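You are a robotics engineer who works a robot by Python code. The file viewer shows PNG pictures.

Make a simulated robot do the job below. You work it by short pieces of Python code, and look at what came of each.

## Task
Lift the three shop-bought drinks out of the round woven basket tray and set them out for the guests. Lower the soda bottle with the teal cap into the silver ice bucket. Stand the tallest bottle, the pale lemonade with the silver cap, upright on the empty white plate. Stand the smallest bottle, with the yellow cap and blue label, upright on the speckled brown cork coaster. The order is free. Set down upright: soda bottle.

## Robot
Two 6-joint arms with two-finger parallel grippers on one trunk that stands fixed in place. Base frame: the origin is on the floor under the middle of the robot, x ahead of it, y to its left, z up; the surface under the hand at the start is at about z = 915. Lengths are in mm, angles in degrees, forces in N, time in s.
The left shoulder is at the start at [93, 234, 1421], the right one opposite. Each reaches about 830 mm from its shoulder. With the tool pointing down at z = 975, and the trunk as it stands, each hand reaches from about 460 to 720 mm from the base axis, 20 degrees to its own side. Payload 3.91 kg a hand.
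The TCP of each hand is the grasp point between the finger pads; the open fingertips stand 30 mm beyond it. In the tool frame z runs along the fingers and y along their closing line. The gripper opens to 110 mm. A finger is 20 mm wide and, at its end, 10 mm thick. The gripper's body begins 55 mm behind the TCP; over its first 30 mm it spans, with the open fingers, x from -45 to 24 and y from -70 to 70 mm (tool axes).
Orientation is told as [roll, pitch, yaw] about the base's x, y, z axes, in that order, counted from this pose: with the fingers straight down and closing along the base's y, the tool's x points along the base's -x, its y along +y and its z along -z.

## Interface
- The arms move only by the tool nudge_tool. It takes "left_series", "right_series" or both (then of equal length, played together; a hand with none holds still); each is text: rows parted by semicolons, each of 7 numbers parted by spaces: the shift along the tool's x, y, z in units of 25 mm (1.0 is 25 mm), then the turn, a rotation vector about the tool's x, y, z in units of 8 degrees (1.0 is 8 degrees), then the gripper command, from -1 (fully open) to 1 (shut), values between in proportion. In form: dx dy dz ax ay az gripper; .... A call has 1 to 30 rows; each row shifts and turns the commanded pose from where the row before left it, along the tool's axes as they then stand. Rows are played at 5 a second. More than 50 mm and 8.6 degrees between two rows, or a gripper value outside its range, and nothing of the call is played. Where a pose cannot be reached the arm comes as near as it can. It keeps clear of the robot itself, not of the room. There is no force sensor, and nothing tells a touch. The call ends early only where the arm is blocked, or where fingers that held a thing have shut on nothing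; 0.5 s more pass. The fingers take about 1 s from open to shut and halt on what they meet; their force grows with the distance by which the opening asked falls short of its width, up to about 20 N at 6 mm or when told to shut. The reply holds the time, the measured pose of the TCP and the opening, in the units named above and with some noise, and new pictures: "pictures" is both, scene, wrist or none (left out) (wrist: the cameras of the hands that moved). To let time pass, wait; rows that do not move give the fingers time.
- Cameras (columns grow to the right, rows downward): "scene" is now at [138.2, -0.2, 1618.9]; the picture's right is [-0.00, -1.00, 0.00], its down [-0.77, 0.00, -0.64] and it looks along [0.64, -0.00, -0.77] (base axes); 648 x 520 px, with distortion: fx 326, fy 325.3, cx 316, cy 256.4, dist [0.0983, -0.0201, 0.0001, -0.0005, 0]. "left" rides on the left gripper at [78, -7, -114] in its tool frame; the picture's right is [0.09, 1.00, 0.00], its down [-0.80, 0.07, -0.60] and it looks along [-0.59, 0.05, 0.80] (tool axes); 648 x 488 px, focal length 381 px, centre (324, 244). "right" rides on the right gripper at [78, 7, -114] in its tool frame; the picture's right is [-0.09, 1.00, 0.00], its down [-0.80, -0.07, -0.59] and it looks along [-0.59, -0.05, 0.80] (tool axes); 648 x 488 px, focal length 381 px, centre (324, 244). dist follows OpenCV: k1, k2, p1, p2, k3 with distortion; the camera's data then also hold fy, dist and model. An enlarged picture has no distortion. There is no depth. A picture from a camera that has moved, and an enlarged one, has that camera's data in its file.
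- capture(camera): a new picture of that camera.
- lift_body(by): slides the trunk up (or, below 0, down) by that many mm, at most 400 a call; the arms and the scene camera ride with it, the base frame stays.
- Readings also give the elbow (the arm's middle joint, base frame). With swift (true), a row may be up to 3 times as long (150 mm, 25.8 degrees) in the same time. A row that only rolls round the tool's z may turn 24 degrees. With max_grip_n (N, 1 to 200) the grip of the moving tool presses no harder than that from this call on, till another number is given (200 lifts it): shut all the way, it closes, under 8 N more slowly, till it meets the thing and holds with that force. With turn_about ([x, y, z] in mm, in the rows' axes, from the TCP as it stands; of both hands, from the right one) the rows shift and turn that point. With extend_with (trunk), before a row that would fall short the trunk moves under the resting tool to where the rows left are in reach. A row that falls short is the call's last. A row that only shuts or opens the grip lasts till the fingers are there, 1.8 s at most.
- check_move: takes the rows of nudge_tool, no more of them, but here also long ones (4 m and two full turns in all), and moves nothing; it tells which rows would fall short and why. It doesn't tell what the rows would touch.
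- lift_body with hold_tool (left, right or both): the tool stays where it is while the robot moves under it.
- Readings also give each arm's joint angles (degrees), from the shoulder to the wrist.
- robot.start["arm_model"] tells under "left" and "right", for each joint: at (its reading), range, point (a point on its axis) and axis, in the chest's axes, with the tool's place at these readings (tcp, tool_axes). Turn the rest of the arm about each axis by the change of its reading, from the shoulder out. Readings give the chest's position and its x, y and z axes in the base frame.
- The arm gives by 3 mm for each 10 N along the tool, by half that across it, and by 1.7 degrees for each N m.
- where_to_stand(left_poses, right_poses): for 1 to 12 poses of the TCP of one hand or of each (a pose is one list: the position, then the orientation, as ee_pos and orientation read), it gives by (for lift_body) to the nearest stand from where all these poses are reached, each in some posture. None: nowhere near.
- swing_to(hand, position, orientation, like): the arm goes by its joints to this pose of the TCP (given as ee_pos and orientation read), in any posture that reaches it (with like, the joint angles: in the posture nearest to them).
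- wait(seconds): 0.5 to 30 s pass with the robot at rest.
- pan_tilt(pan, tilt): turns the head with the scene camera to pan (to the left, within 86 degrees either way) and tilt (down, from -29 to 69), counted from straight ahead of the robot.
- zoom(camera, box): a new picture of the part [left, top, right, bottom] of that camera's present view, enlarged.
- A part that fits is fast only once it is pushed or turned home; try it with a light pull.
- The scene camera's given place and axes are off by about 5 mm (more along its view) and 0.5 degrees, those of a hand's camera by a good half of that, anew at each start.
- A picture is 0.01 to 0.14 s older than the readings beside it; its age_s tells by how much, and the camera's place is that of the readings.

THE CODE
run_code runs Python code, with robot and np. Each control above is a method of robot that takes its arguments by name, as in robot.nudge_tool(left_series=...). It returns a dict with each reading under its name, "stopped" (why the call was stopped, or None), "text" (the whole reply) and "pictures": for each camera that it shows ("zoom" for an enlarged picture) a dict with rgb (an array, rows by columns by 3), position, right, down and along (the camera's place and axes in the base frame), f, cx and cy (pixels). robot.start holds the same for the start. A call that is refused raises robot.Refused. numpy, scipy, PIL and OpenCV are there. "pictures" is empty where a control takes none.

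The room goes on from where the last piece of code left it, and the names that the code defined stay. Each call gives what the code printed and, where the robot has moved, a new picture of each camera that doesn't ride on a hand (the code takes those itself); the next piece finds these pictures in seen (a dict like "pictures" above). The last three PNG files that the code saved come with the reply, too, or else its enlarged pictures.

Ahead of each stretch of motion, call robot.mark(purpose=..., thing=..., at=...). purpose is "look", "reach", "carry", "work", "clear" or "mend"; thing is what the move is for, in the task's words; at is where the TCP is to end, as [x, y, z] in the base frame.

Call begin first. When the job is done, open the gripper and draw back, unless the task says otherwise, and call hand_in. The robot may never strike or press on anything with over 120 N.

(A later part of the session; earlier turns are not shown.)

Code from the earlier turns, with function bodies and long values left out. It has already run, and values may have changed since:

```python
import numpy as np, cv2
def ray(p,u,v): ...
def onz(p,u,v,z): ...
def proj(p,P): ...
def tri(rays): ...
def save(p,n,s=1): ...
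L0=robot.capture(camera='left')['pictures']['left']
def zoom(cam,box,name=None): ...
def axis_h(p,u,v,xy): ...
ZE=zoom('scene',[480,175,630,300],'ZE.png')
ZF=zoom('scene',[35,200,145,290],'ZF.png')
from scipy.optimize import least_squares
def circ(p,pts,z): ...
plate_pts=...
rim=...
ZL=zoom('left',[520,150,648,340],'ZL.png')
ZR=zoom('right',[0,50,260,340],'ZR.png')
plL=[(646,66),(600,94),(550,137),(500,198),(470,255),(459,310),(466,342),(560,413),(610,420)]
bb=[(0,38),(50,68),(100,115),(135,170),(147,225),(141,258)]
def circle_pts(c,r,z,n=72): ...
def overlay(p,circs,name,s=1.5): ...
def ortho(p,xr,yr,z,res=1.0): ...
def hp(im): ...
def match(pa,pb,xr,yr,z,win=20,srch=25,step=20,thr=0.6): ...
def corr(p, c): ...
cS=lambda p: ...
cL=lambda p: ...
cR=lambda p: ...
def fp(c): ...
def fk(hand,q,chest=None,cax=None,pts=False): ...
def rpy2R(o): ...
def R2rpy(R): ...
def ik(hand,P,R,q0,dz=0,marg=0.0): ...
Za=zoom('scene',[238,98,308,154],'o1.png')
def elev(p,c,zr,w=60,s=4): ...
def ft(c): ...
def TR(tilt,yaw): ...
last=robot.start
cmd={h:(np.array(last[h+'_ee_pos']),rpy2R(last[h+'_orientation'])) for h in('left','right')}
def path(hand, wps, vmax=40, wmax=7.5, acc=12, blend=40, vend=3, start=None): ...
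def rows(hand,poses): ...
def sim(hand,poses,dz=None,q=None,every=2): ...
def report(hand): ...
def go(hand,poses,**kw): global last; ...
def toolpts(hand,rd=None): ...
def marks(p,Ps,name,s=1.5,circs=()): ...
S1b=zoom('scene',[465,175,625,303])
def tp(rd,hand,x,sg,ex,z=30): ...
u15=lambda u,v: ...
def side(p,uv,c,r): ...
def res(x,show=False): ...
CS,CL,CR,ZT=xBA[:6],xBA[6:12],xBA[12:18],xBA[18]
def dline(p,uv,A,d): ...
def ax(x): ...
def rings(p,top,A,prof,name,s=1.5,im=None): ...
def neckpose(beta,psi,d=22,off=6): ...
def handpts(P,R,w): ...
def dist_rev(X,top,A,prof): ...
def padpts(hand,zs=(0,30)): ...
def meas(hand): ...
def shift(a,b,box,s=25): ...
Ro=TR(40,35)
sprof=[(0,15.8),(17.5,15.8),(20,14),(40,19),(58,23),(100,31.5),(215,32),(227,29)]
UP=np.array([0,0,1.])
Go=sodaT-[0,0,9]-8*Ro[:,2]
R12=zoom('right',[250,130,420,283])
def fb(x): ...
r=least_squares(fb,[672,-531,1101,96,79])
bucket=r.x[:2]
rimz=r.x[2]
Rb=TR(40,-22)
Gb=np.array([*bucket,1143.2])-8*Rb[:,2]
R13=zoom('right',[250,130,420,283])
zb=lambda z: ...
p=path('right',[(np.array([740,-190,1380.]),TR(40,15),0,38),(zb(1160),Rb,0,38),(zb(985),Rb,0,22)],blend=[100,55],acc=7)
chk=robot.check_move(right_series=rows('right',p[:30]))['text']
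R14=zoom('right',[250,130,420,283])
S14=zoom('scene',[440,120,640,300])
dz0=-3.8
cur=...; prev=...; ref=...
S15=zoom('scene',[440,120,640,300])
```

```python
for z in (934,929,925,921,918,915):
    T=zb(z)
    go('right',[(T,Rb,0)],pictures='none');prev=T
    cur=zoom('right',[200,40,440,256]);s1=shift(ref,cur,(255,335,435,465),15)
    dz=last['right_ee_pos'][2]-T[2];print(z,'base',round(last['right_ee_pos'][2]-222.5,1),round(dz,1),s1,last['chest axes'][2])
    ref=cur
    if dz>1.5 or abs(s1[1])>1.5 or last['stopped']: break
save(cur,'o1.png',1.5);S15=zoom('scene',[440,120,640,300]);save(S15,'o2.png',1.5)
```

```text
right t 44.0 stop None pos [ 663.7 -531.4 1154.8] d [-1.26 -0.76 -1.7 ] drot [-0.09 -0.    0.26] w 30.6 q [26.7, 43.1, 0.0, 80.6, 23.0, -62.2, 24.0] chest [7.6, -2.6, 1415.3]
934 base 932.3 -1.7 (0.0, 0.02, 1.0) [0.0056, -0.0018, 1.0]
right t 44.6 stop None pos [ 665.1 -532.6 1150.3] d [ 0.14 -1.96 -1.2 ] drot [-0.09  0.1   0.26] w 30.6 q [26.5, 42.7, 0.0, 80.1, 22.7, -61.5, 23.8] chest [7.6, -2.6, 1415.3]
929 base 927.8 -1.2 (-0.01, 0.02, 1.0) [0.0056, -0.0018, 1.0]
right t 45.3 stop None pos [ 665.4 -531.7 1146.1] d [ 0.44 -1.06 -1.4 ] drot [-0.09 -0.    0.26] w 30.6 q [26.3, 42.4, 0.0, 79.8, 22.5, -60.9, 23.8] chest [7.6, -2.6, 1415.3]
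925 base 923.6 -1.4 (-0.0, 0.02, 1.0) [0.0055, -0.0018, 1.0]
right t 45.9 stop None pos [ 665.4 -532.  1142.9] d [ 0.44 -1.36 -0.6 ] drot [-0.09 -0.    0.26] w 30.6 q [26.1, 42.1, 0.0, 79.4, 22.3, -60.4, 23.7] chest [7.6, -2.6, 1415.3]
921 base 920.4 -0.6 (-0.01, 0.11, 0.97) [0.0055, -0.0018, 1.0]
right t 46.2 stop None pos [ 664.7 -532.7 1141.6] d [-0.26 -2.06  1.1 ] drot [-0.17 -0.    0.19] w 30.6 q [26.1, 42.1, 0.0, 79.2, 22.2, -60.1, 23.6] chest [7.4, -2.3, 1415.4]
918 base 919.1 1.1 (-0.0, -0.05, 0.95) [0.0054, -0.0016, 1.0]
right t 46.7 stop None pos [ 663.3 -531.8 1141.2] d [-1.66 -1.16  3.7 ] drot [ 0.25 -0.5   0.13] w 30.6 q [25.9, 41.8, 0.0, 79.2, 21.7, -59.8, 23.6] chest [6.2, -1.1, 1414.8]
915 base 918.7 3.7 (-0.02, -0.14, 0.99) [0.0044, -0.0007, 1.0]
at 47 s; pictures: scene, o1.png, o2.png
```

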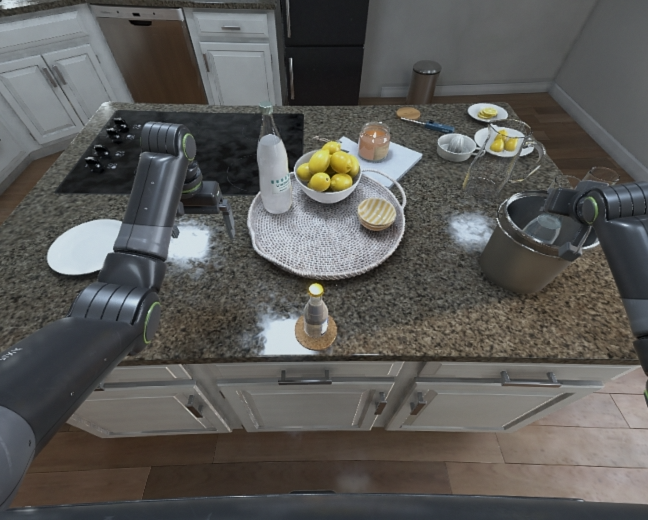

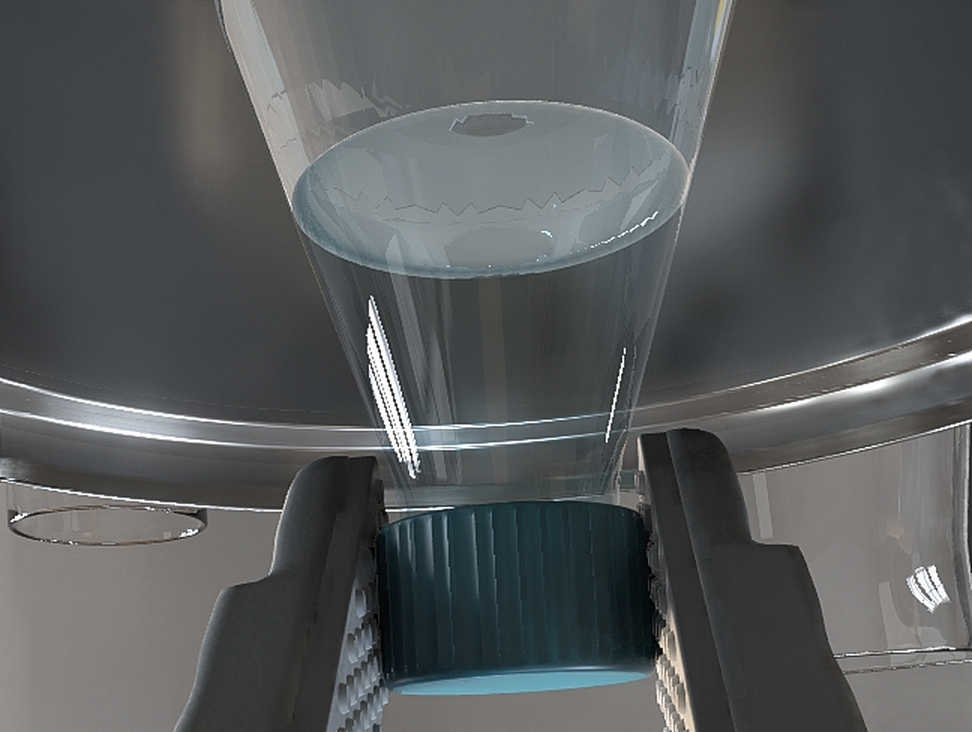

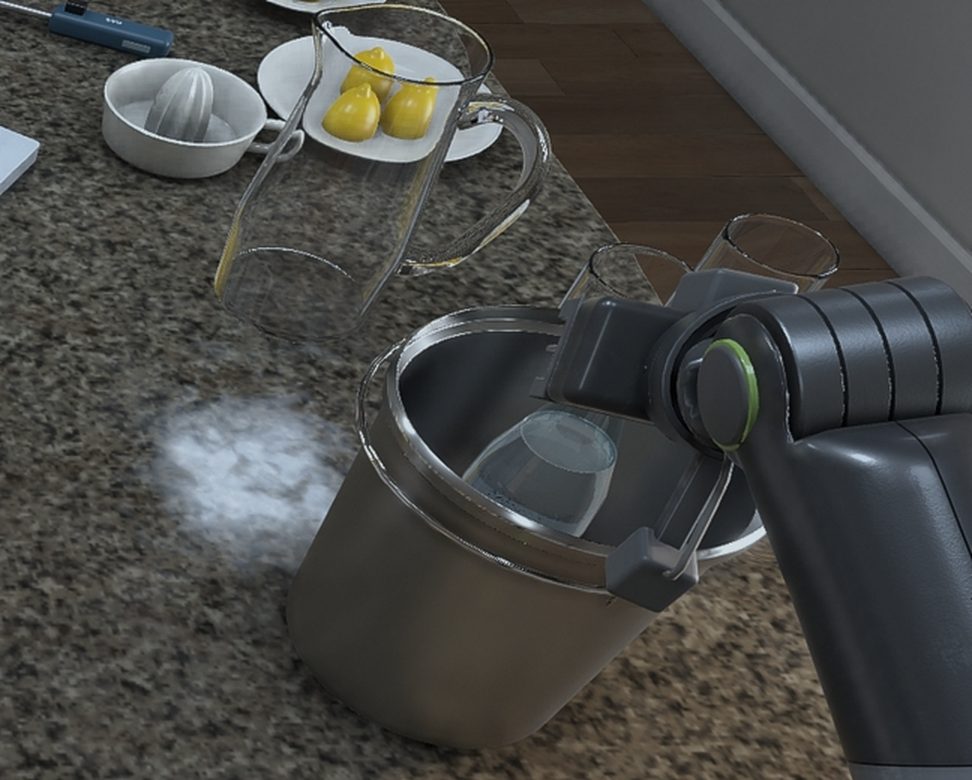

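```python
def fp(c):
    P=np.array([onz(cS(ZF),u,v,c[3])[:2] for u,v in plate_pts]+[onz(cL(ZL),u,v,c[3])[:2] for u,v in plL])
    return np.linalg.norm(P-c[:2],axis=1)-c[2]
r=least_squares(fp,[750,600,100,935]);print('plate',r.x);plate=r.x[:2]
lemT=np.array([913.5,101.8,1246])
for dz in (-100,-130,-160):
  for tilt in (12,20):
    Rl=TR(tilt,-9);Gl=lemT-[0,0,30]-10*Rl[:,2];Rp=TR(tilt,27);Gp=np.array([*plate,1214])-10*Rp[:,2]
    print(dz,tilt)
    sim('left',[(Gl-70*Rl[:,2],Rl,70),(Gl,Rl,0),(Gl+[-8,0,85],Rl,0),(Gp,Rp,0)],dz=dz,q=np.array([60,5,0,50,10,-40,5.]),every=1)
for tilt in (12,20):
    Rl=TR(tilt,-9);Gl=lemT-[0,0,30]-10*Rl[:,2]
    print(robot.where_to_stand(left_poses=[[float(x) for x in (*Gl,*R2rpy(Rl))],[float(x) for x in (*(Gl+[-8,0,85]),*R2rpy(Rl))]])['text'])
for dz in (0,-130,-160):
    sim('right',[(zb(920)-130*Rb[:,2],Rb,80)],dz=dz)
```

```text
plate [743.8  583.77  98.86 941.48]
-100 12
0 [ 836.  114. 1233.] q [ 59.   3.  63.   1. -41.   7.] err 0.0 cam [ 710.  134. 1180.] wr [ 653.  143. 1272.] el [ 397.  206. 1149.] 70
1 [ 904.  103. 1218.] q [ 76.   4.  22.   4. -18.   8.] err 0.0 cam [ 778.  123. 1165.] wr [ 720.  132. 1258.] el [ 435.  186. 1250.] 0
2 [ 896.  103. 1303.] q [ 78.   5.  34.   5. -32.   8.] err 0.0 cam [ 770.  123. 1250.] wr [ 712.  132. 1343.] el [ 439.  192. 1265.] 0
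3 [ 735.  579. 1216.] q [ 40.  45.  70.   7. -42.  31.] err 0.0 cam [ 621.  521. 1163.] wr [ 569.  495. 1256.] el [ 300.  459. 1151.] 0
-100 20
0 [ 839.  114. 1243.] q [ 63.   4.  60.   4. -51.   7.] err 0.0 cam [ 707.  134. 1209.] wr [ 663.  142. 1308.] el [ 412.  205. 1177.] 70
1 [ 904.  103. 1219.] q [ 84.   5.  10.  10. -21.   3.] err 0.0 cam [ 772.  124. 1185.] wr [ 728.  131. 1284.] el [ 441.  178. 1298.] 0
2 [ 896.  103. 1304.] q [ 84.   6.  26.   9. -38.   5.] err 0.0 cam [ 764.  124. 1270.] wr [ 720.  131. 1369.] el [ 443.  188. 1301.] 0
3 [ 735.  580. 1217.] q [ 44.  46.  68.  14. -51.  25.] err 0.0 cam [ 616.  519. 1183.] wr [ 576.  498. 1282.] el [ 312.  460. 1168.] 0
-130 12
0 [ 836.  114. 1233.] q [ 61.   4.  64.   2. -45.   7.] err 0.0 cam [ 710.  134. 1180.] wr [ 653.  143. 1272.] el [ 405.  207. 1134.] 70
1 [ 904.  103. 1218.] q [ 77.   4.  25.   5. -22.   8.] err 0.0 cam [ 778.  123. 1165.] wr [ 720.  132. 1258.] el [ 437.  188. 1227.] 0
2 [ 896.  103. 1303.] q [ 81.   6.  33.   6. -34.   7.] err 0.0 cam [ 770.  123. 1250.] wr [ 712.  132. 1343.] el [ 442.  192. 1255.] 0
3 [ 735.  579. 1216.] q [ 43.  46.  71.   9. -45.  29.] err 0.0 cam [ 621.  521. 1163.] wr [ 569.  495. 1256.] el [ 307.  463. 1135.] 0
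-130 20
0 [ 839.  114. 1243.] q [ 66.   5.  60.   5. -54.   7.] err 0.0 cam [ 707.  134. 1209.] wr [ 663.  142. 1308.] el [ 419.  206. 1164.] 70
1 [ 904.  103. 1219.] q [ 84.   5.  15.   9. -27.   4.] err 0.0 cam [ 772.  124. 1185.] wr [ 728.  131. 1284.] el [ 442.  182. 1269.] 0
2 [ 896.  103. 1304.] q [ 88.   7.  23.  10. -39.   5.] err 0.0 cam [ 764.  124. 1270.] wr [ 720.  131. 1369.] el [ 444.  186. 1296.] 0
3 [ 735.  580. 1217.] q [ 46.  47.  69.  15. -54.  24.] err 0.0 cam [ 616.  519. 1183.] wr [ 576.  498. 1282.] el [ 319.  463. 1153.] 0
-160 12
0 [ 836.  114. 1233.] q [ 64.   4.  64.   3. -48.   8.] err 0.0 cam [ 710.  134. 1180.] wr [ 653.  143. 1272.] el [ 413.  208. 1120.] 70
1 [ 904.  103. 1218.] q [ 79.   5.  27.   5. -25.   7.] err 0.0 cam [ 778.  123. 1165.] wr [ 720.  132. 1258.] el [ 439.  189. 1210.] 0
2 [ 896.  103. 1303.] q [ 85.   7.  31.   7. -35.   7.] err 0.0 cam [ 770.  123. 1250.] wr [ 712.  132. 1343.] el [ 444.  191. 1248.] 0
3 [ 735.  579. 1216.] q [ 45.  47.  71.  11. -48.  27.] err 0.0 cam [ 621.  521. 1163.] wr [ 569.  495. 1256.] el [ 314.  466. 1120.] 0
-160 20
0 [ 839.  114. 1243.] q [ 69.   6.  59.   5. -57.   7.] err 0.0 cam [ 707.  134. 1209.] wr [ 663.  142. 1308.] el [ 426.  207. 1153.] 70
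1 [ 904.  103. 1219.] q [ 86.   6.  16.  10. -30.   4.] err 0.0 cam [ 772.  124. 1185.] wr [ 728.  131. 1284.] el [ 443.  182. 1255.] 0
2 [ 896.  103. 1304.] q [ 93.   8.  17.  11. -38.   4.] err 0.0 cam [ 764.  124. 1270.] wr [ 720.  131. 1369.] el [ 443.  183. 1299.] 0
3 [ 735.  580. 1217.] q [ 49.  48.  69.  16. -57.  22.] err 0.0 cam [ 616.  519. 1183.] wr [ 576.  498. 1282.] el [ 326.  464. 1138.] 0
by: None
by: None
0 [ 573. -493. 1226.] q [ 17.  54. 107.  29. -77.  38.] err 0.0 cam [ 445. -442. 1240.] wr [ 438. -439. 1348.] el [ 184. -514. 1229.] 80
0 [ 573. -493. 1226.] q [ 32.  65. 108.  42. -90.  39.] err 0.0 cam [ 445. -442. 1240.] wr [ 438. -439. 1348.] el [ 223. -540. 1180.] 80
0 [ 573. -493. 1226.] q [ 36.  66. 107.  44. -93.  38.] err 0.0 cam [ 445. -442. 1240.] wr [ 438. -439. 1348.] el [ 235. -540. 1166.] 80
at 47 s; pictures: scene
```

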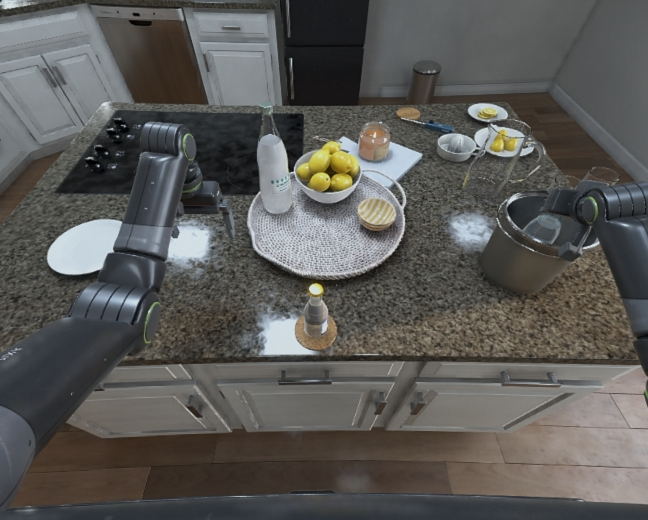

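```python
print(last['left_ee_pos'],cmd['left'][0])
for tilt in (5,12):
    Rl=TR(tilt,-9)
    for off in (10,15,20,25,35):
        Gl=lemT-[0,0,30]-off*Rl[:,2]
        print(tilt,off,robot.where_to_stand(left_poses=[[float(x) for x in (*Gl,*R2rpy(Rl))]])['text'])
for dz in (100,130,170):
  for tilt in (8,12):
    Rl=TR(tilt,-9);Gl=lemT-[0,0,30]-10*Rl[:,2]+[0,0,dz]
    ps=[(Gl-70*Rl[:,2],Rl,70),(Gl,Rl,70),(Gl+[-8,0,85],Rl,70)]
    print(dz,tilt,robot.check_move(left_series=rows('left',ps))['text'])
```

```text
[640.9, 234.4, 1117.1] [ 642.3  234.7 1116.4]
5 10 by: None
5 15 by: None
5 20 by: None
5 25 by: None
5 35 by: -200.0
12 10 by: None
12 15 by: None
12 20 by: None
12 25 by: None
12 35 by: None
100 8 every row is in reach
100 12 every row is in reach
130 8 every row is in reach
130 12 every row is in reach
170 8 every row is in reach
170 12 every row is in reach
at 47 s; pictures: scene
```

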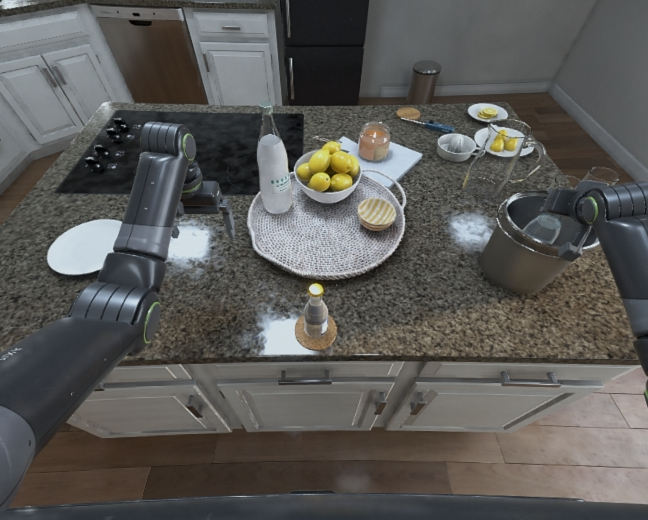

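```python
T=zb(918);E=np.array([535,-465,1235.])
robot.mark(purpose='clear',thing='soda bottle with the teal cap',at=[float(x) for x in E])
go('right',[(cmd['right'][0],Rb,75)],pictures='none')
assert last['right_width']>60
p=path('right',[(T-80*Rb[:,2]+[0,0,10],Rb,75,22),(E,Rb,75,30)],blend=40,acc=8)
go('right',p)
S16=zoom('scene',[460,140,648,300]);save(S16,'o1.png',1.5)
R16=last['pictures']['right'];rings(cR(R16),np.array([670.3,-534,1146]),UP,sprof,'o2.png',im=overlay(cR(R16),[(bucket,95.5,rimz)],None));
```

```text
right t 48.3 stop None pos [ 665.  -532.8 1137.4] d [ 0.04 -2.16 -0.1 ] drot [-0.19  0.2   0.26] w 74.8 q [26.1, 41.8, 0.0, 78.2, 22.4, -59.5, 23.1] chest [6.9, -1.0, 1415.8]
right t 51.0 stop None pos [ 535.1 -467.5 1234.5] d [ 0.1 -2.5 -0.5] drot [-0.19  0.2   0.26] w 74.8 q [12.3, 58.3, 0.0, 119.2, 29.9, -81.5, 46.7] chest [6.1, -3.1, 1414.1]
at 51 s; pictures: scene, o1.png, o2.png
```

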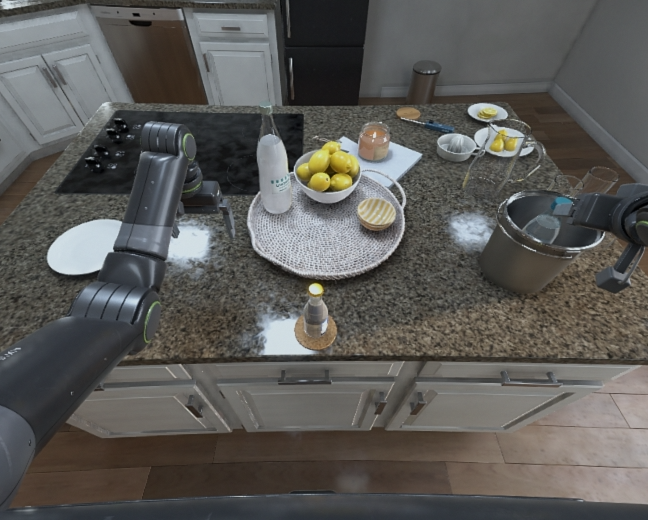

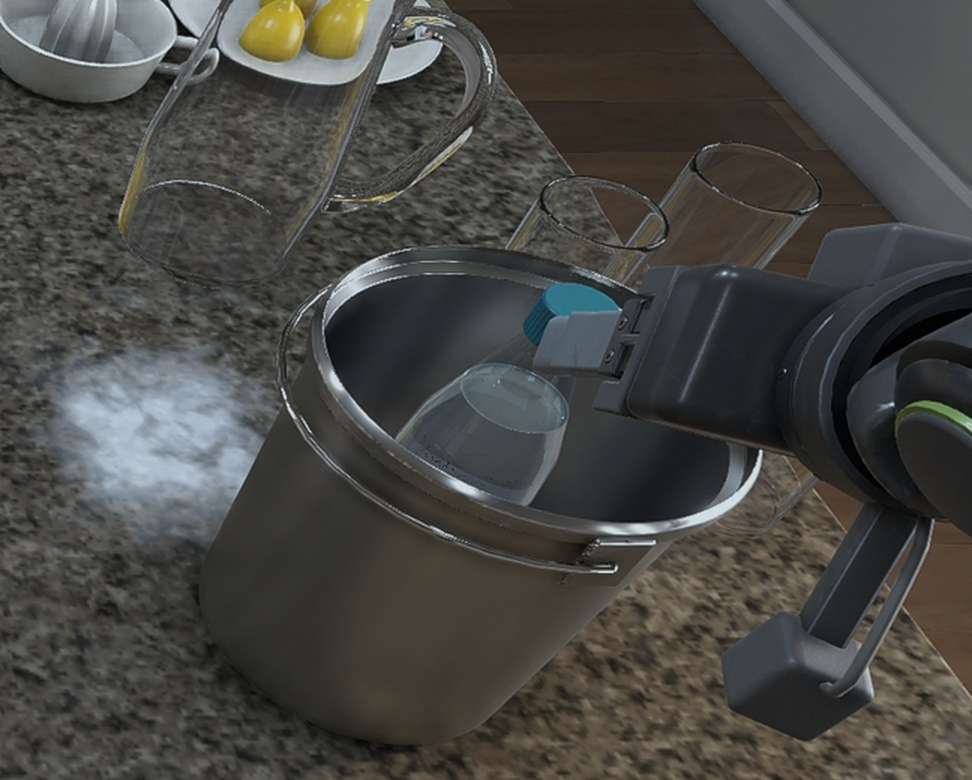

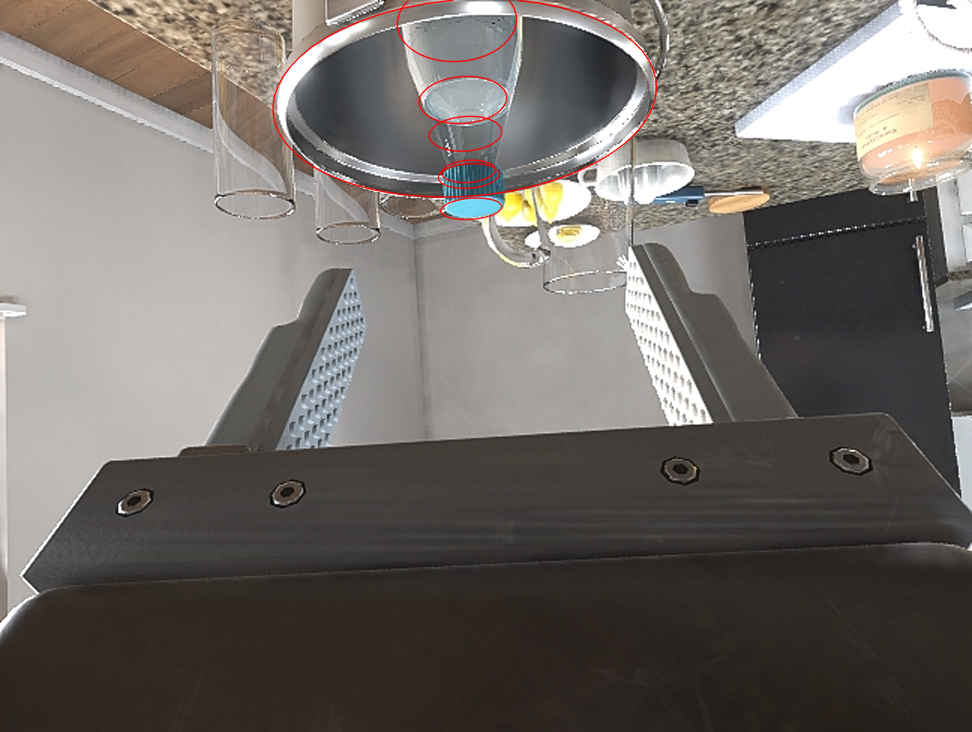

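```python
Rl=TR(10,-9);Gl=lemT-[0,0,30]-10*Rl[:,2];prel=Gl-85*Rl[:,2]
p=path('left',[(prel,Rl,66)],vmax=36,acc=9)
print(len(p));sim('left',p,every=3)
chk=robot.check_move(left_series=rows('left',p))['text'];print(chk);assert 'every row' in chk
sim('right',[(E,Rb,75)],dz=-130)
robot.mark(purpose='reach',thing='lemonade bottle with the silver cap',at=[float(x) for x in Gl])
go('left',p)
assert not last['stopped']
ZP0=zoom('scene',[35,200,155,296])
last=robot.lift_body(by=-130,hold_tool='both');print(last['text'])
report('left');report('right')
lprof=[(0,16),(17,16),(20,13),(37,14),(50,16),(90,28),(150,41.5),(260,46),(305,44),(320,36)]
L1=zoom('left',[170,60,490,300]);rings(cL(L1),lemT,UP,lprof,'o1.png',im=marks(cL(L1),padpts('left'),None))
ZP1=zoom('scene',[0,130,180,274]);overlay(cS(ZP1),[(plate,98.9,941.5)],'o2.png')
overlay(cS(ZP0),[(plate,98.9,941.5)],'o3.png');
```

```text
16
0 [ 645.  233. 1118.] q [  49.   11.   66.   13. -113.    8.] err 0.0 cam [ 565.  234. 1230.] wr [ 641.  234. 1308.] el [ 370.  267. 1209.] 109
3 [ 676.  212. 1139.] q [  48.    9.   72.   11. -103.    8.] err 0.0 cam [ 571.  217. 1228.] wr [ 626.  217. 1322.] el [ 365.  258. 1201.] 102
6 [ 726.  179. 1171.] q [ 46.   6.  76.   7. -84.   7.] err 0.0 cam [ 595.  190. 1214.] wr [ 611.  192. 1322.] el [ 356.  240. 1190.] 89
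9 [ 775.  147. 1202.] q [ 46.   3.  73.   3. -58.   6.] err 0.0 cam [ 638.  163. 1194.] wr [ 613.  169. 1299.] el [ 351.  220. 1184.] 77
12 [ 809.  125. 1225.] q [ 47.   1.  65.  -0. -37.   6.] err 0.0 cam [ 679.  144. 1180.] wr [ 628.  152. 1275.] el [ 355.  207. 1190.] 69
15 [ 821.  116. 1232.] q [ 49.   0.  61.  -1. -28.   6.] err 0.0 cam [ 697.  136. 1175.] wr [ 636.  146. 1265.] el [ 360.  203. 1196.] 66
every row is in reach
0 [ 535. -465. 1235.] q [ 29.  69. 118.  45. -94.  48.] err 0.0 cam [ 408. -414. 1249.] wr [ 400. -410. 1357.] el [ 203. -553. 1198.] 75
left t 55.6 stop None pos [ 816.6  117.6 1232.6] d [-4.5   1.16  0.1 ] drot [-0.21  0.3   0.16] w 65.9 q [46.9, 0.1, 0.0, 65.0, -1.7, -30.3, 5.9] chest [6.1, -3.6, 1414.1]
t: 58.0
left_ee_pos: [817.9, 118.2, 1234.3]
left_orientation: [1.0, -79.8, -9.7]
left_width: 65.9
left_joint angles: [56.5, 3.1, 0.0, 72.8, 1.0, -47.5, 7.2]
left_elbow: [392.1, 211.7, 1108.5]
right_ee_pos: [534.4, -467.0, 1235.1]
right_orientation: [0.4, -49.7, -22.4]
right_width: 74.8
right_joint angles: [28.1, 71.4, 0.0, 119.6, 47.0, -92.3, 49.8]
right_elbow: [192.1, -556.5, 1208.8]
trunk travel left (down, up): [-780.0, 160.0]
chest position: [6.2, -1.2, 1286.1]
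chest axes: [[1.0, 0.0, -0.0046], [0.0, 1.0, 0.0018], [0.0046, -0.0018, 1.0]]
head pan, tilt: [-0.2, 49.9]
left t 58.0 stop None pos [ 817.9  118.2 1234.3] d [-3.2   1.76  1.8 ] drot [-0.31  0.2   0.12] w 65.9 q [56.5, 3.1, 0.0, 72.8, 1.0, -47.5, 7.2] chest [6.2, -1.2, 1286.1]
right t 58.0 stop None pos [ 534.4 -467.  1235.1] d [-0.6 -2.   0.1] drot [-0.09  0.3   0.26] w 74.8 q [28.1, 71.4, 0.0, 119.6, 47.0, -92.3, 49.8] chest [6.2, -1.2, 1286.1]
at 58 s; pictures: scene, o1.png, o2.png, o3.png
```

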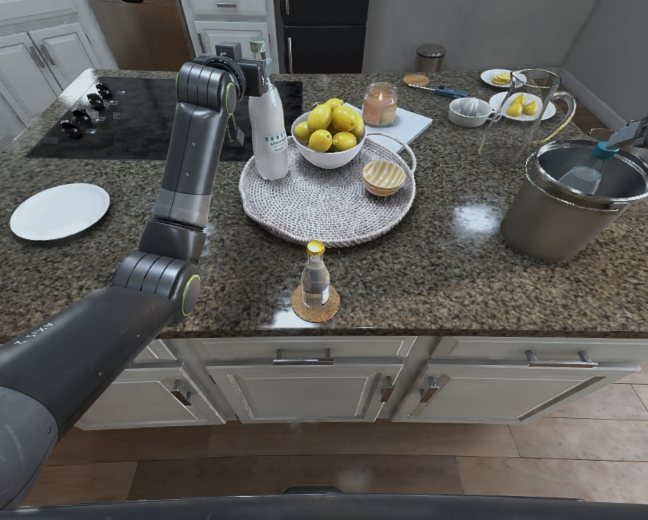

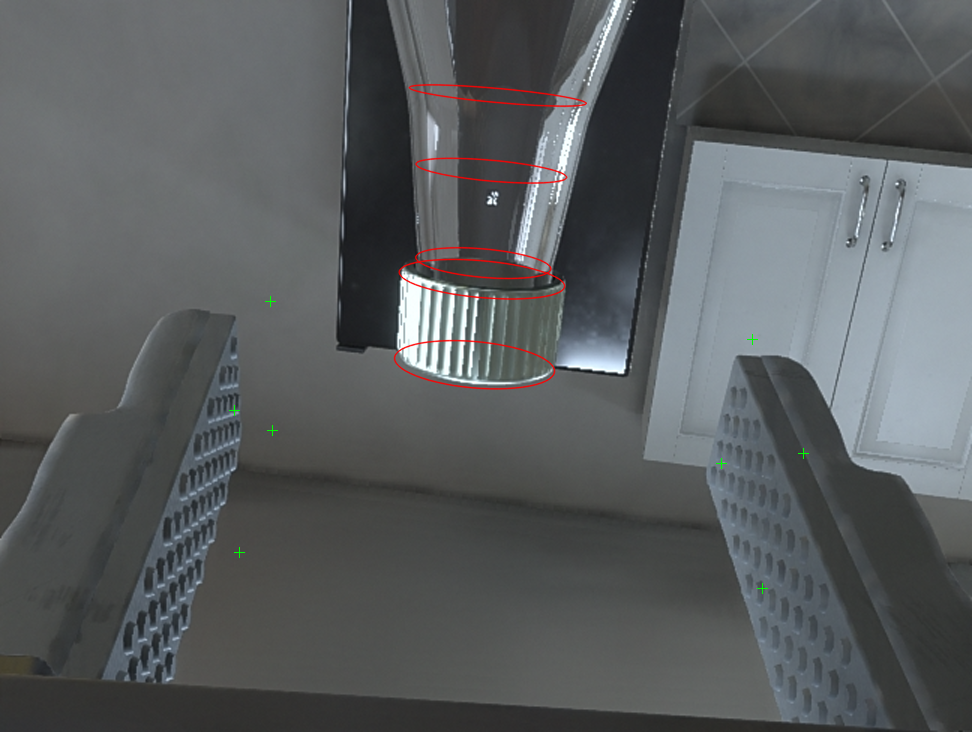

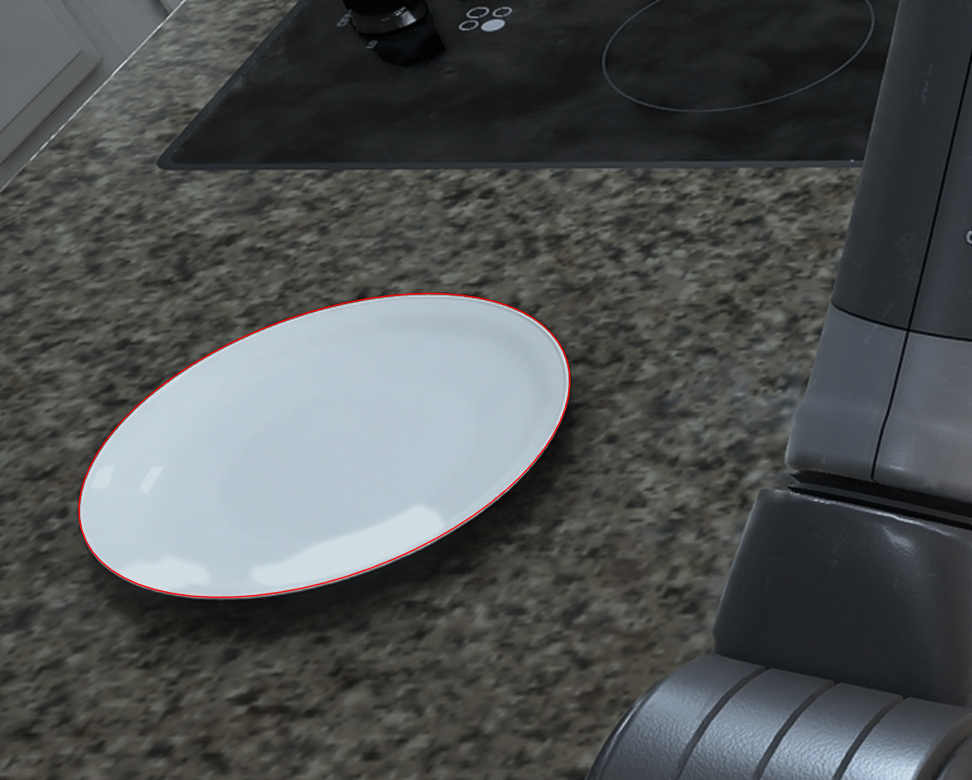

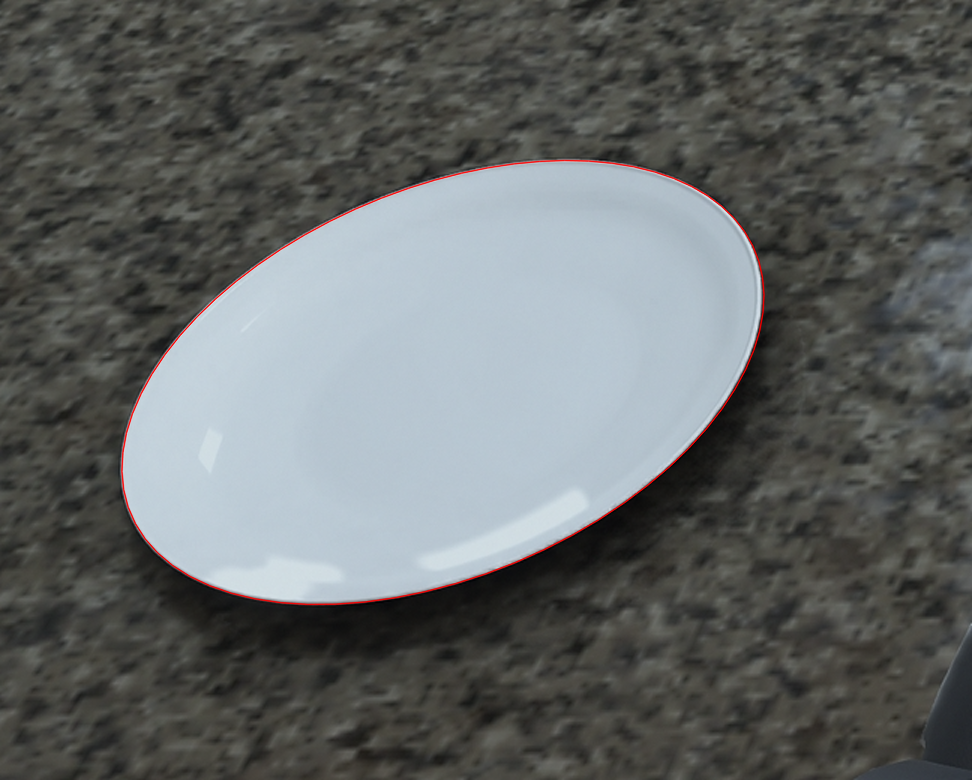

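```python
def camM(p):
    M=np.stack([p['right'],p['down'],p['along']],1).astype(float);U,_,Vt=np.linalg.svd(M);return U@Vt
Rt0=rpy2R(robot.start['left_orientation']);MC=Rt0.T@camM(L0);PC=Rt0.T@(L0['position']-np.array(robot.start['left_ee_pos']))
def tcp_from(p):
    R=camM(p)@MC.T;return p['position']-R@PC,R
Lc=robot.capture(camera='left')['pictures']['left']
for q_ in (L1,Lc):
    P,R=tcp_from(q_);print(P,R2rpy(R))
print(cmd['left'][0])
well=[(297,440),(325,370),(400,315),(520,283),(610,297),(640,350),(620,410),(330,500),(400,515)]
f=lambda x:[np.linalg.norm(onz(cS(ZP0),*u15(u,v),x[0])[:2]-plate)-x[1] for u,v in well]
print('well',least_squares(f,[925,55]).x)
cmd['left']=(P,R)
p=path('left',[(Gl,Rl,62)],vmax=20,acc=8)
chk=robot.check_move(left_series=rows('left',p+[(Gl+[-8,0,90],Rl,62)]))['text'];print(chk);assert 'every row' in chk
go('left',p)
L2=zoom('left',[200,100,460,295]);print(tcp_from(L2)[0],Gl);rings(cL(L2),lemT,UP,lprof,'o1.png',im=marks(cL(L2),padpts('left',(10,30)),None))
S17=zoom('scene',[195,25,325,129]);rings(cS(S17),lemT,UP,lprof,'o2.png',im=marks(cS(S17),padpts('left'),None));
```

```text
[ 815.97  115.25 1235.41] [  1.03 -79.91  -9.9 ]
[ 815.97  115.25 1235.41] [  1.03 -79.91  -9.9 ]
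[ 821.1   116.44 1232.5 ]
well [928.03  53.48]
every row is in reach
left t 60.4 stop None pos [ 907.1  104.5 1214.8] d [ 3.33  1.16 -2.94] drot [ 0.32  0.1  -0.18] w 62.9 q [73.5, 4.5, 0.0, 31.2, 4.4, -22.4, 7.5] chest [6.6, -1.3, 1286.1]
[ 904.97  104.26 1215.54] [ 903.77  103.34 1217.74]
at 60 s; pictures: scene, o1.png, o2.png
```

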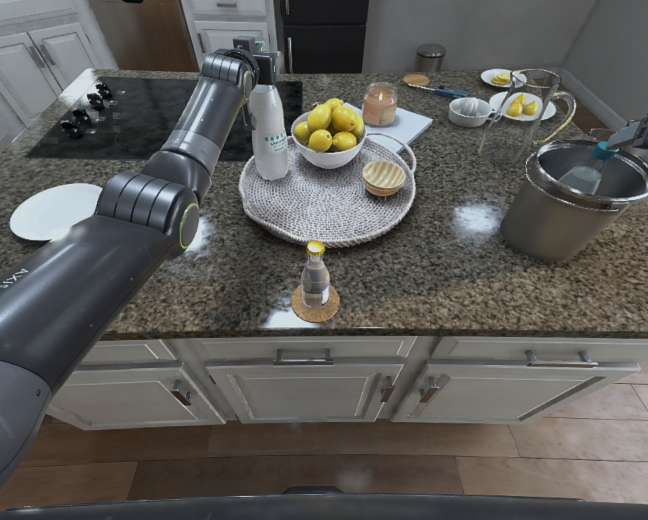

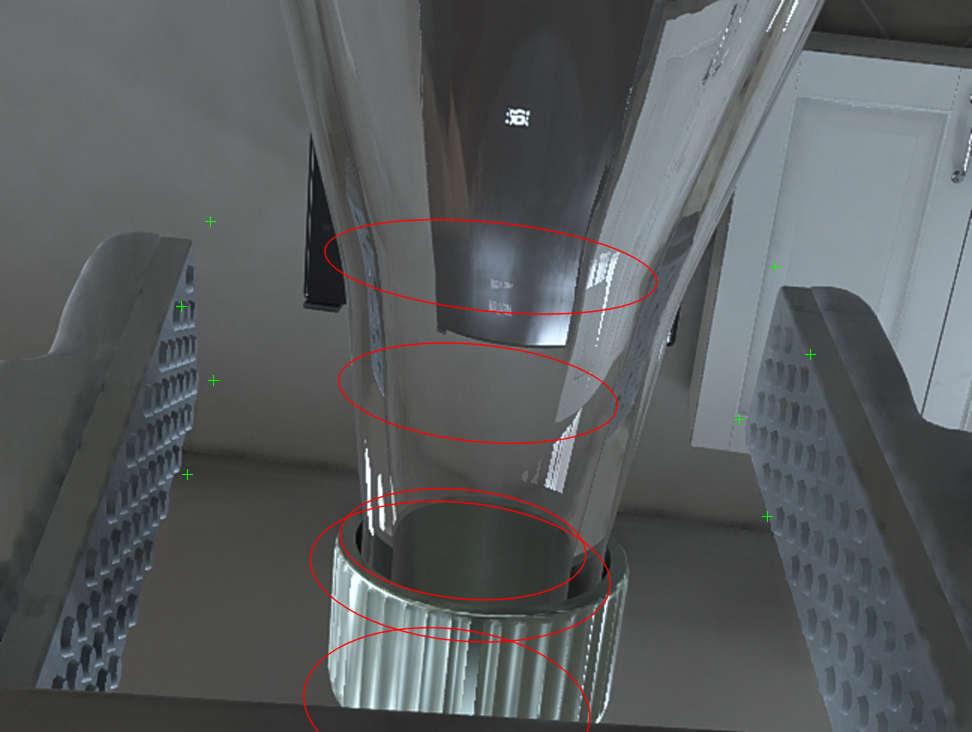

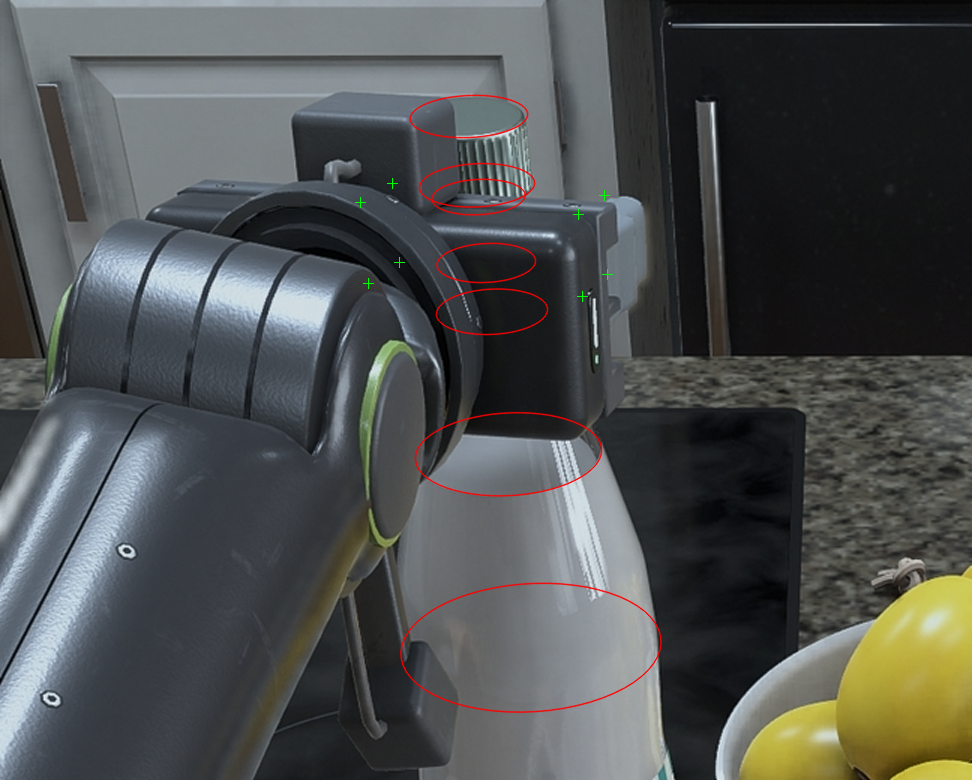

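```python
L2=zoom('left',[200,100,460,295]);print(tcp_from(L2)[0]);rings(cL(L2),lemT,UP,lprof,'o1.png')
Gl2=Gl+[0,0,1]
go('left',[(Gl2,Rl,50),(Gl2,Rl,0),(Gl2,Rl,0)]);rd18=last
L3=zoom('left',[200,100,460,295]);print(tcp_from(L3)[0]);rings(cL(L3),lemT,UP,lprof,'o2.png',im=marks(cL(L3),padpts('left',(10,30)),None))
S18=zoom('scene',[190,30,390,190]);rings(cS(S18),lemT,UP,lprof,'o3.png');
```

```text
[ 904.97  104.26 1215.54]
left t 61.8 stop None pos [ 904.8  104.6 1217. ] d [ 1.03  1.26 -1.74] drot [ 0.21 -0.   -0.09] w 31.2 q [73.5, 4.5, 0.0, 31.7, 4.1, -22.8, 7.6] chest [6.5, -0.9, 1286.1]
[ 904.9   103.3  1218.39]
at 62 s; pictures: scene, o1.png, o2.png, o3.png
```

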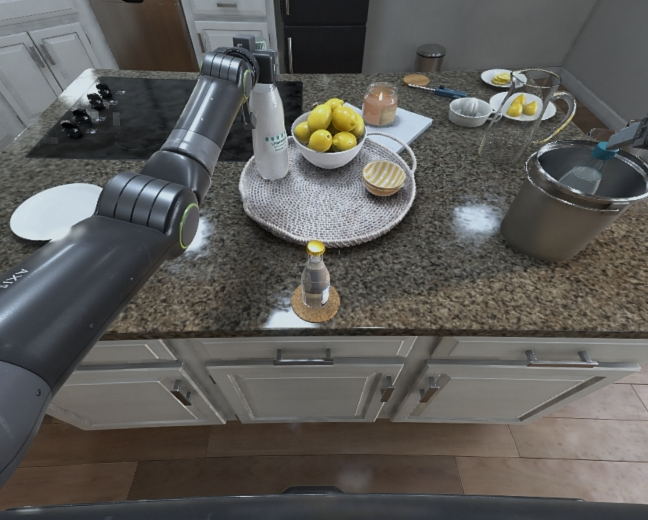

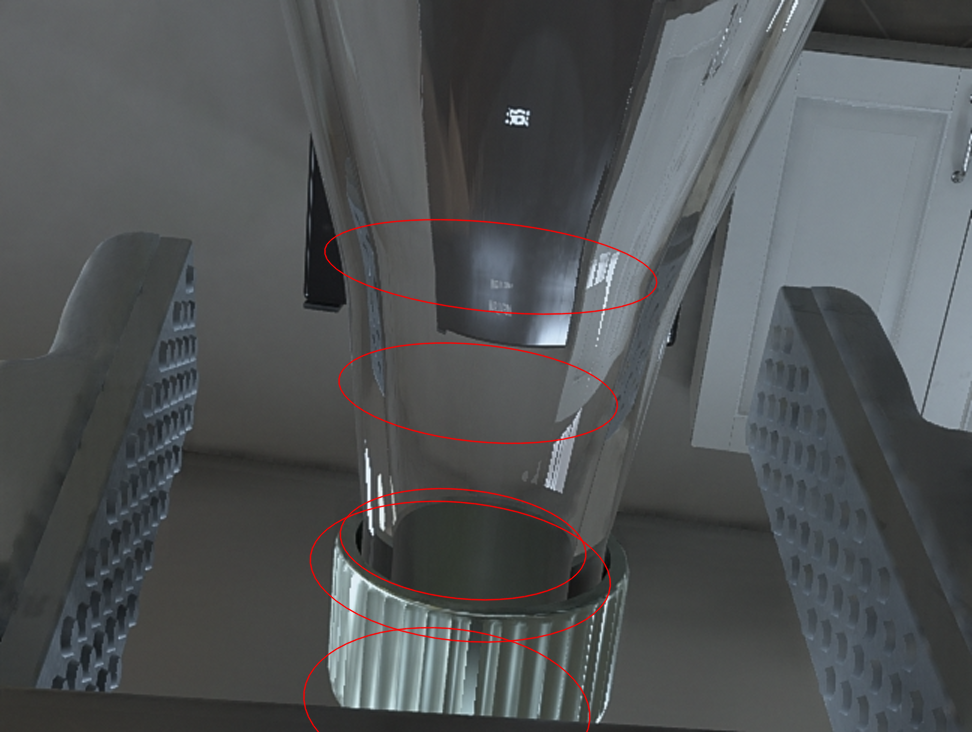

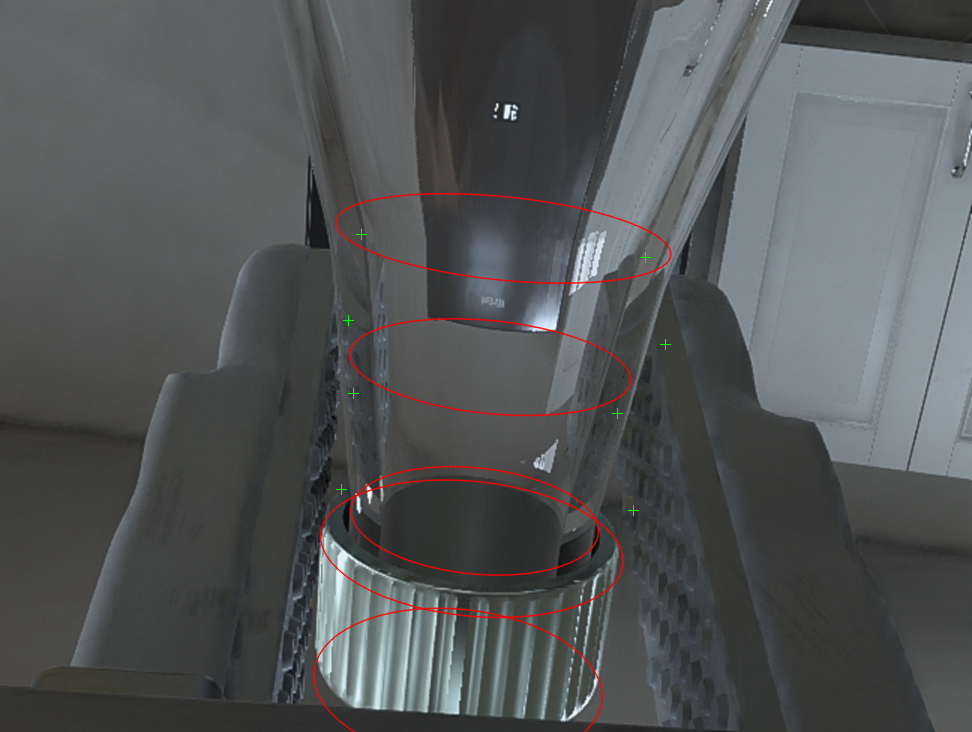

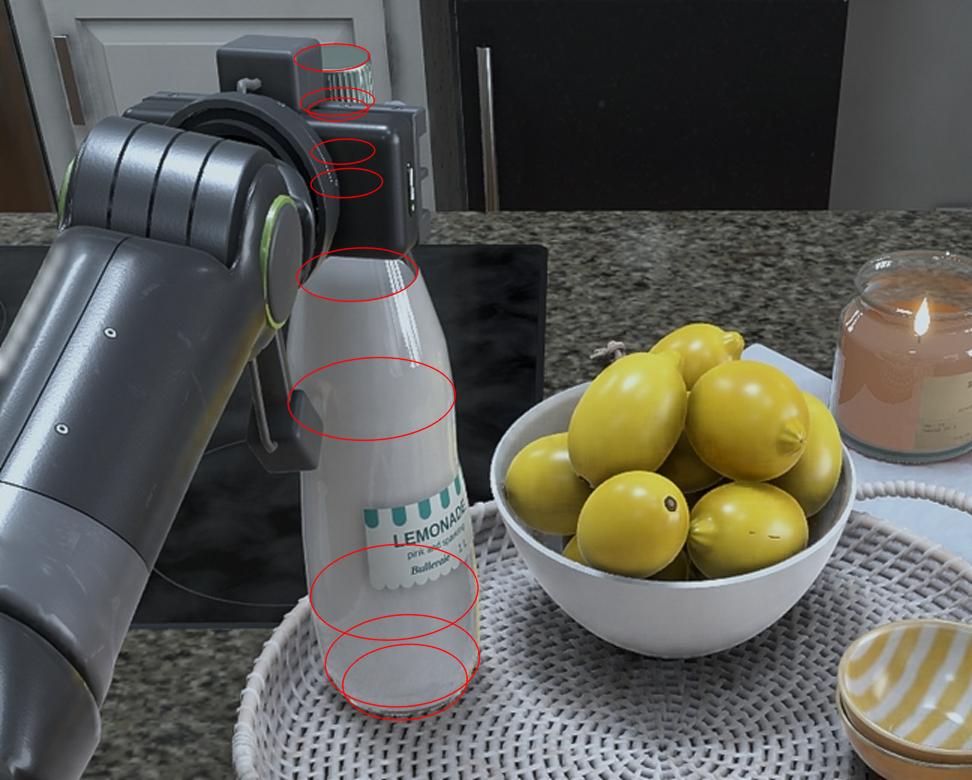

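```python
Rp=TR(10,27);Gp=np.array([*plate,1216])-9*Rp[:,2]
robot.mark(purpose='carry',thing='lemonade bottle with the silver cap',at=[float(x) for x in Gp])
go('left',path('left',[(Gl2+[-4,0,28],Rl,0)],vmax=10,acc=5))
L4=zoom('left',[200,100,460,295]);print(tcp_from(L4)[0],shift(L3,L4,(215,350,405,470)));save(L4,'o1.png',1.5)
P3,R3_=tcp_from(L3);ltopT=R3_.T@(lemT-P3);lAT=R3_.T@UP
P,R=tcp_from(L4)
S19=zoom('scene',[190,20,400,188]);rings(cS(S19),P+R@ltopT,R@lAT,lprof,'o2.png');
```

```text
left t 64.0 stop None pos [ 901.5  103.8 1243.6] d [ 1.73  0.46 -3.14] drot [ 0.33  0.3  -0.29] w 30.4 q [73.2, 4.8, 0.0, 38.3, 3.8, -29.2, 8.2] chest [10.9, -1.3, 1287.8]
[ 899.93  102.45 1245.59] (1.85, -5.43, 0.95)
at 64 s; pictures: scene, o1.png, o2.png
```

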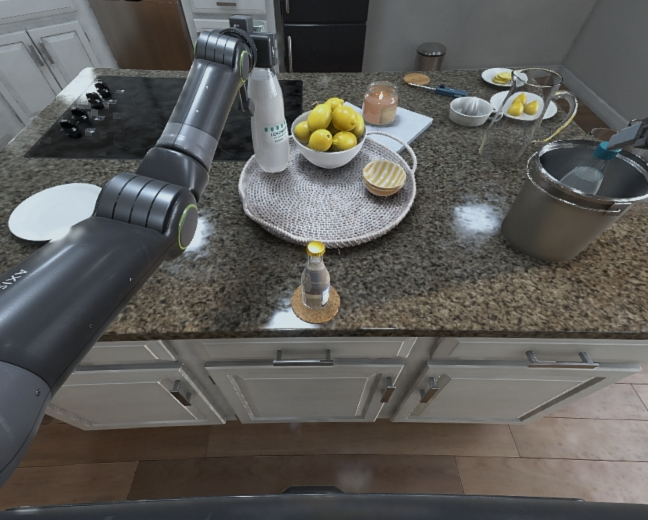

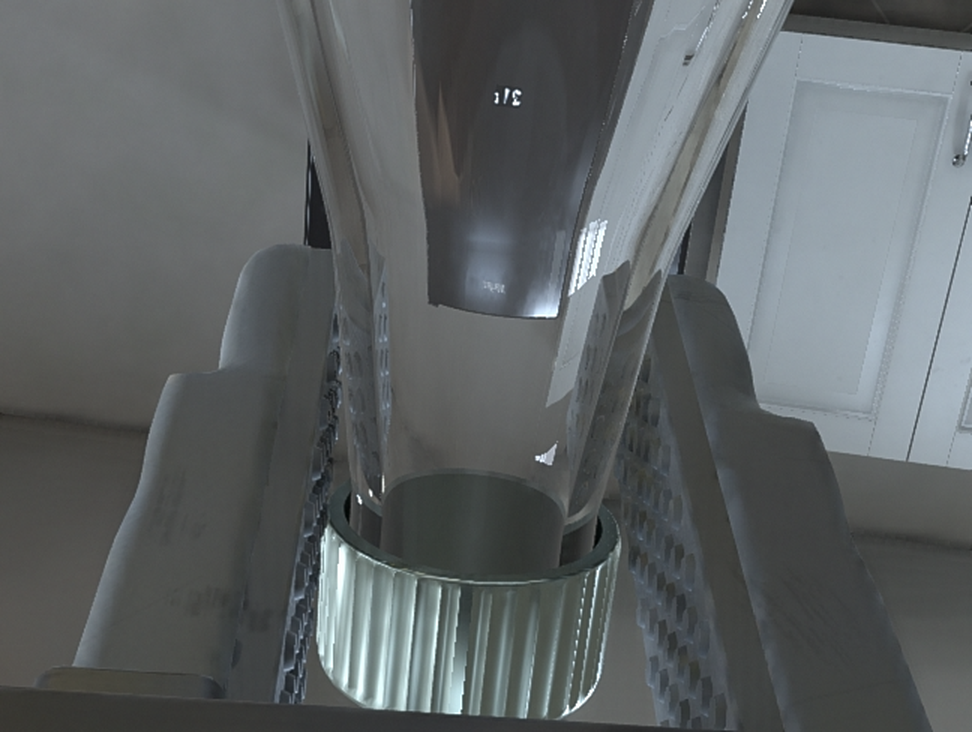

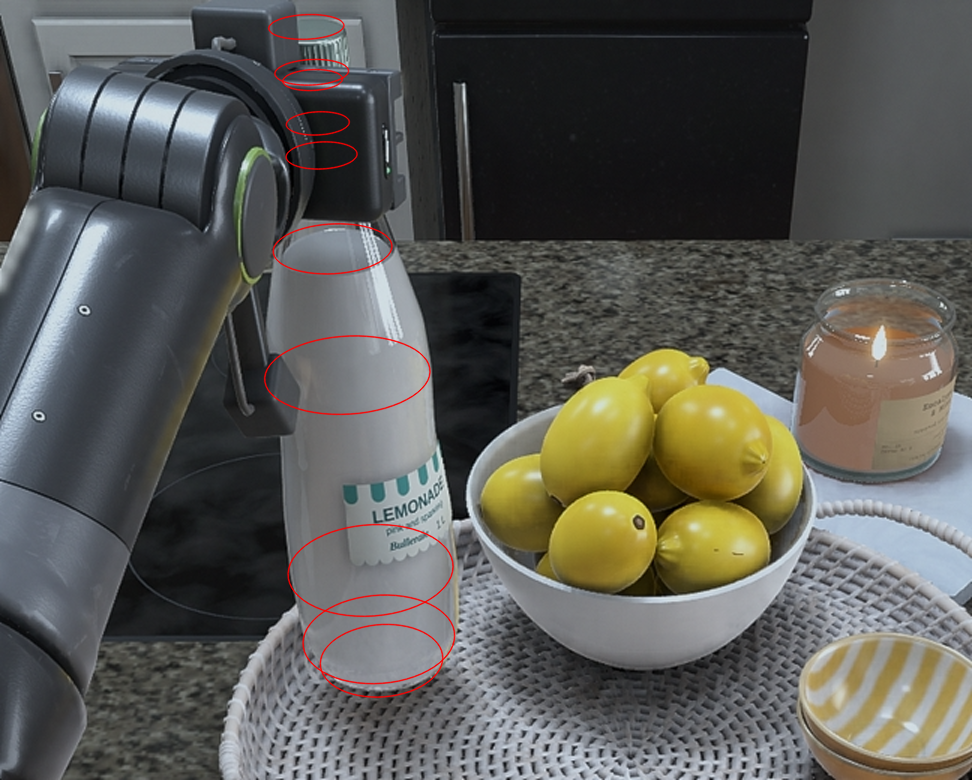

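```python
H=1218-925.3+1
lp=lambda z: np.array([Gp[0],Gp[1],z+H])
p=path('left',[(Gl2+[-14,4,105],Rl,0,18),(lp(1020),Rp,0,34),(lp(934),Rp,0,14)],blend=[35,60],acc=6)
print(len(p));chk=robot.check_move(left_series=rows('left',p[:30]))['text'];print(chk);assert 'every row' in chk
if len(p)>30:
    p=path('left',[(Gl2+[-14,4,105],Rl,0,24),(lp(1020),Rp,0,36),(lp(934),Rp,0,16)],blend=[35,60],acc=6);print(len(p))
go('left',p)
L5=zoom('left',[200,100,460,295]);print(tcp_from(L5)[0],shift(L4,L5,(225,385,395,465)));save(L5,'o1.png',1.5)
P,R=tcp_from(L5);print(P+R@ltopT,R@lAT)
S20=zoom('scene',[0,90,200,250]);rings(cS(S20),P+R@ltopT,R@lAT,lprof,'o2.png');
```

```text
31
every row is in reach
28
left t 70.5 stop None pos [ 739.2  581.6 1225.7] d [ 3.29  1.86 -2.  ] drot [ 0.01  0.1  -0.12] w 30.4 q [41.8, 47.0, 0.0, 72.9, 8.0, -44.8, 30.8] chest [8.0, 1.5, 1288.2]
[ 740.09  579.09 1228.16] (-1.3, -3.46, 0.73)
[ 747.93  582.91 1255.77] [-0. -0.  1.]
at 71 s; pictures: scene, o1.png, o2.png
```

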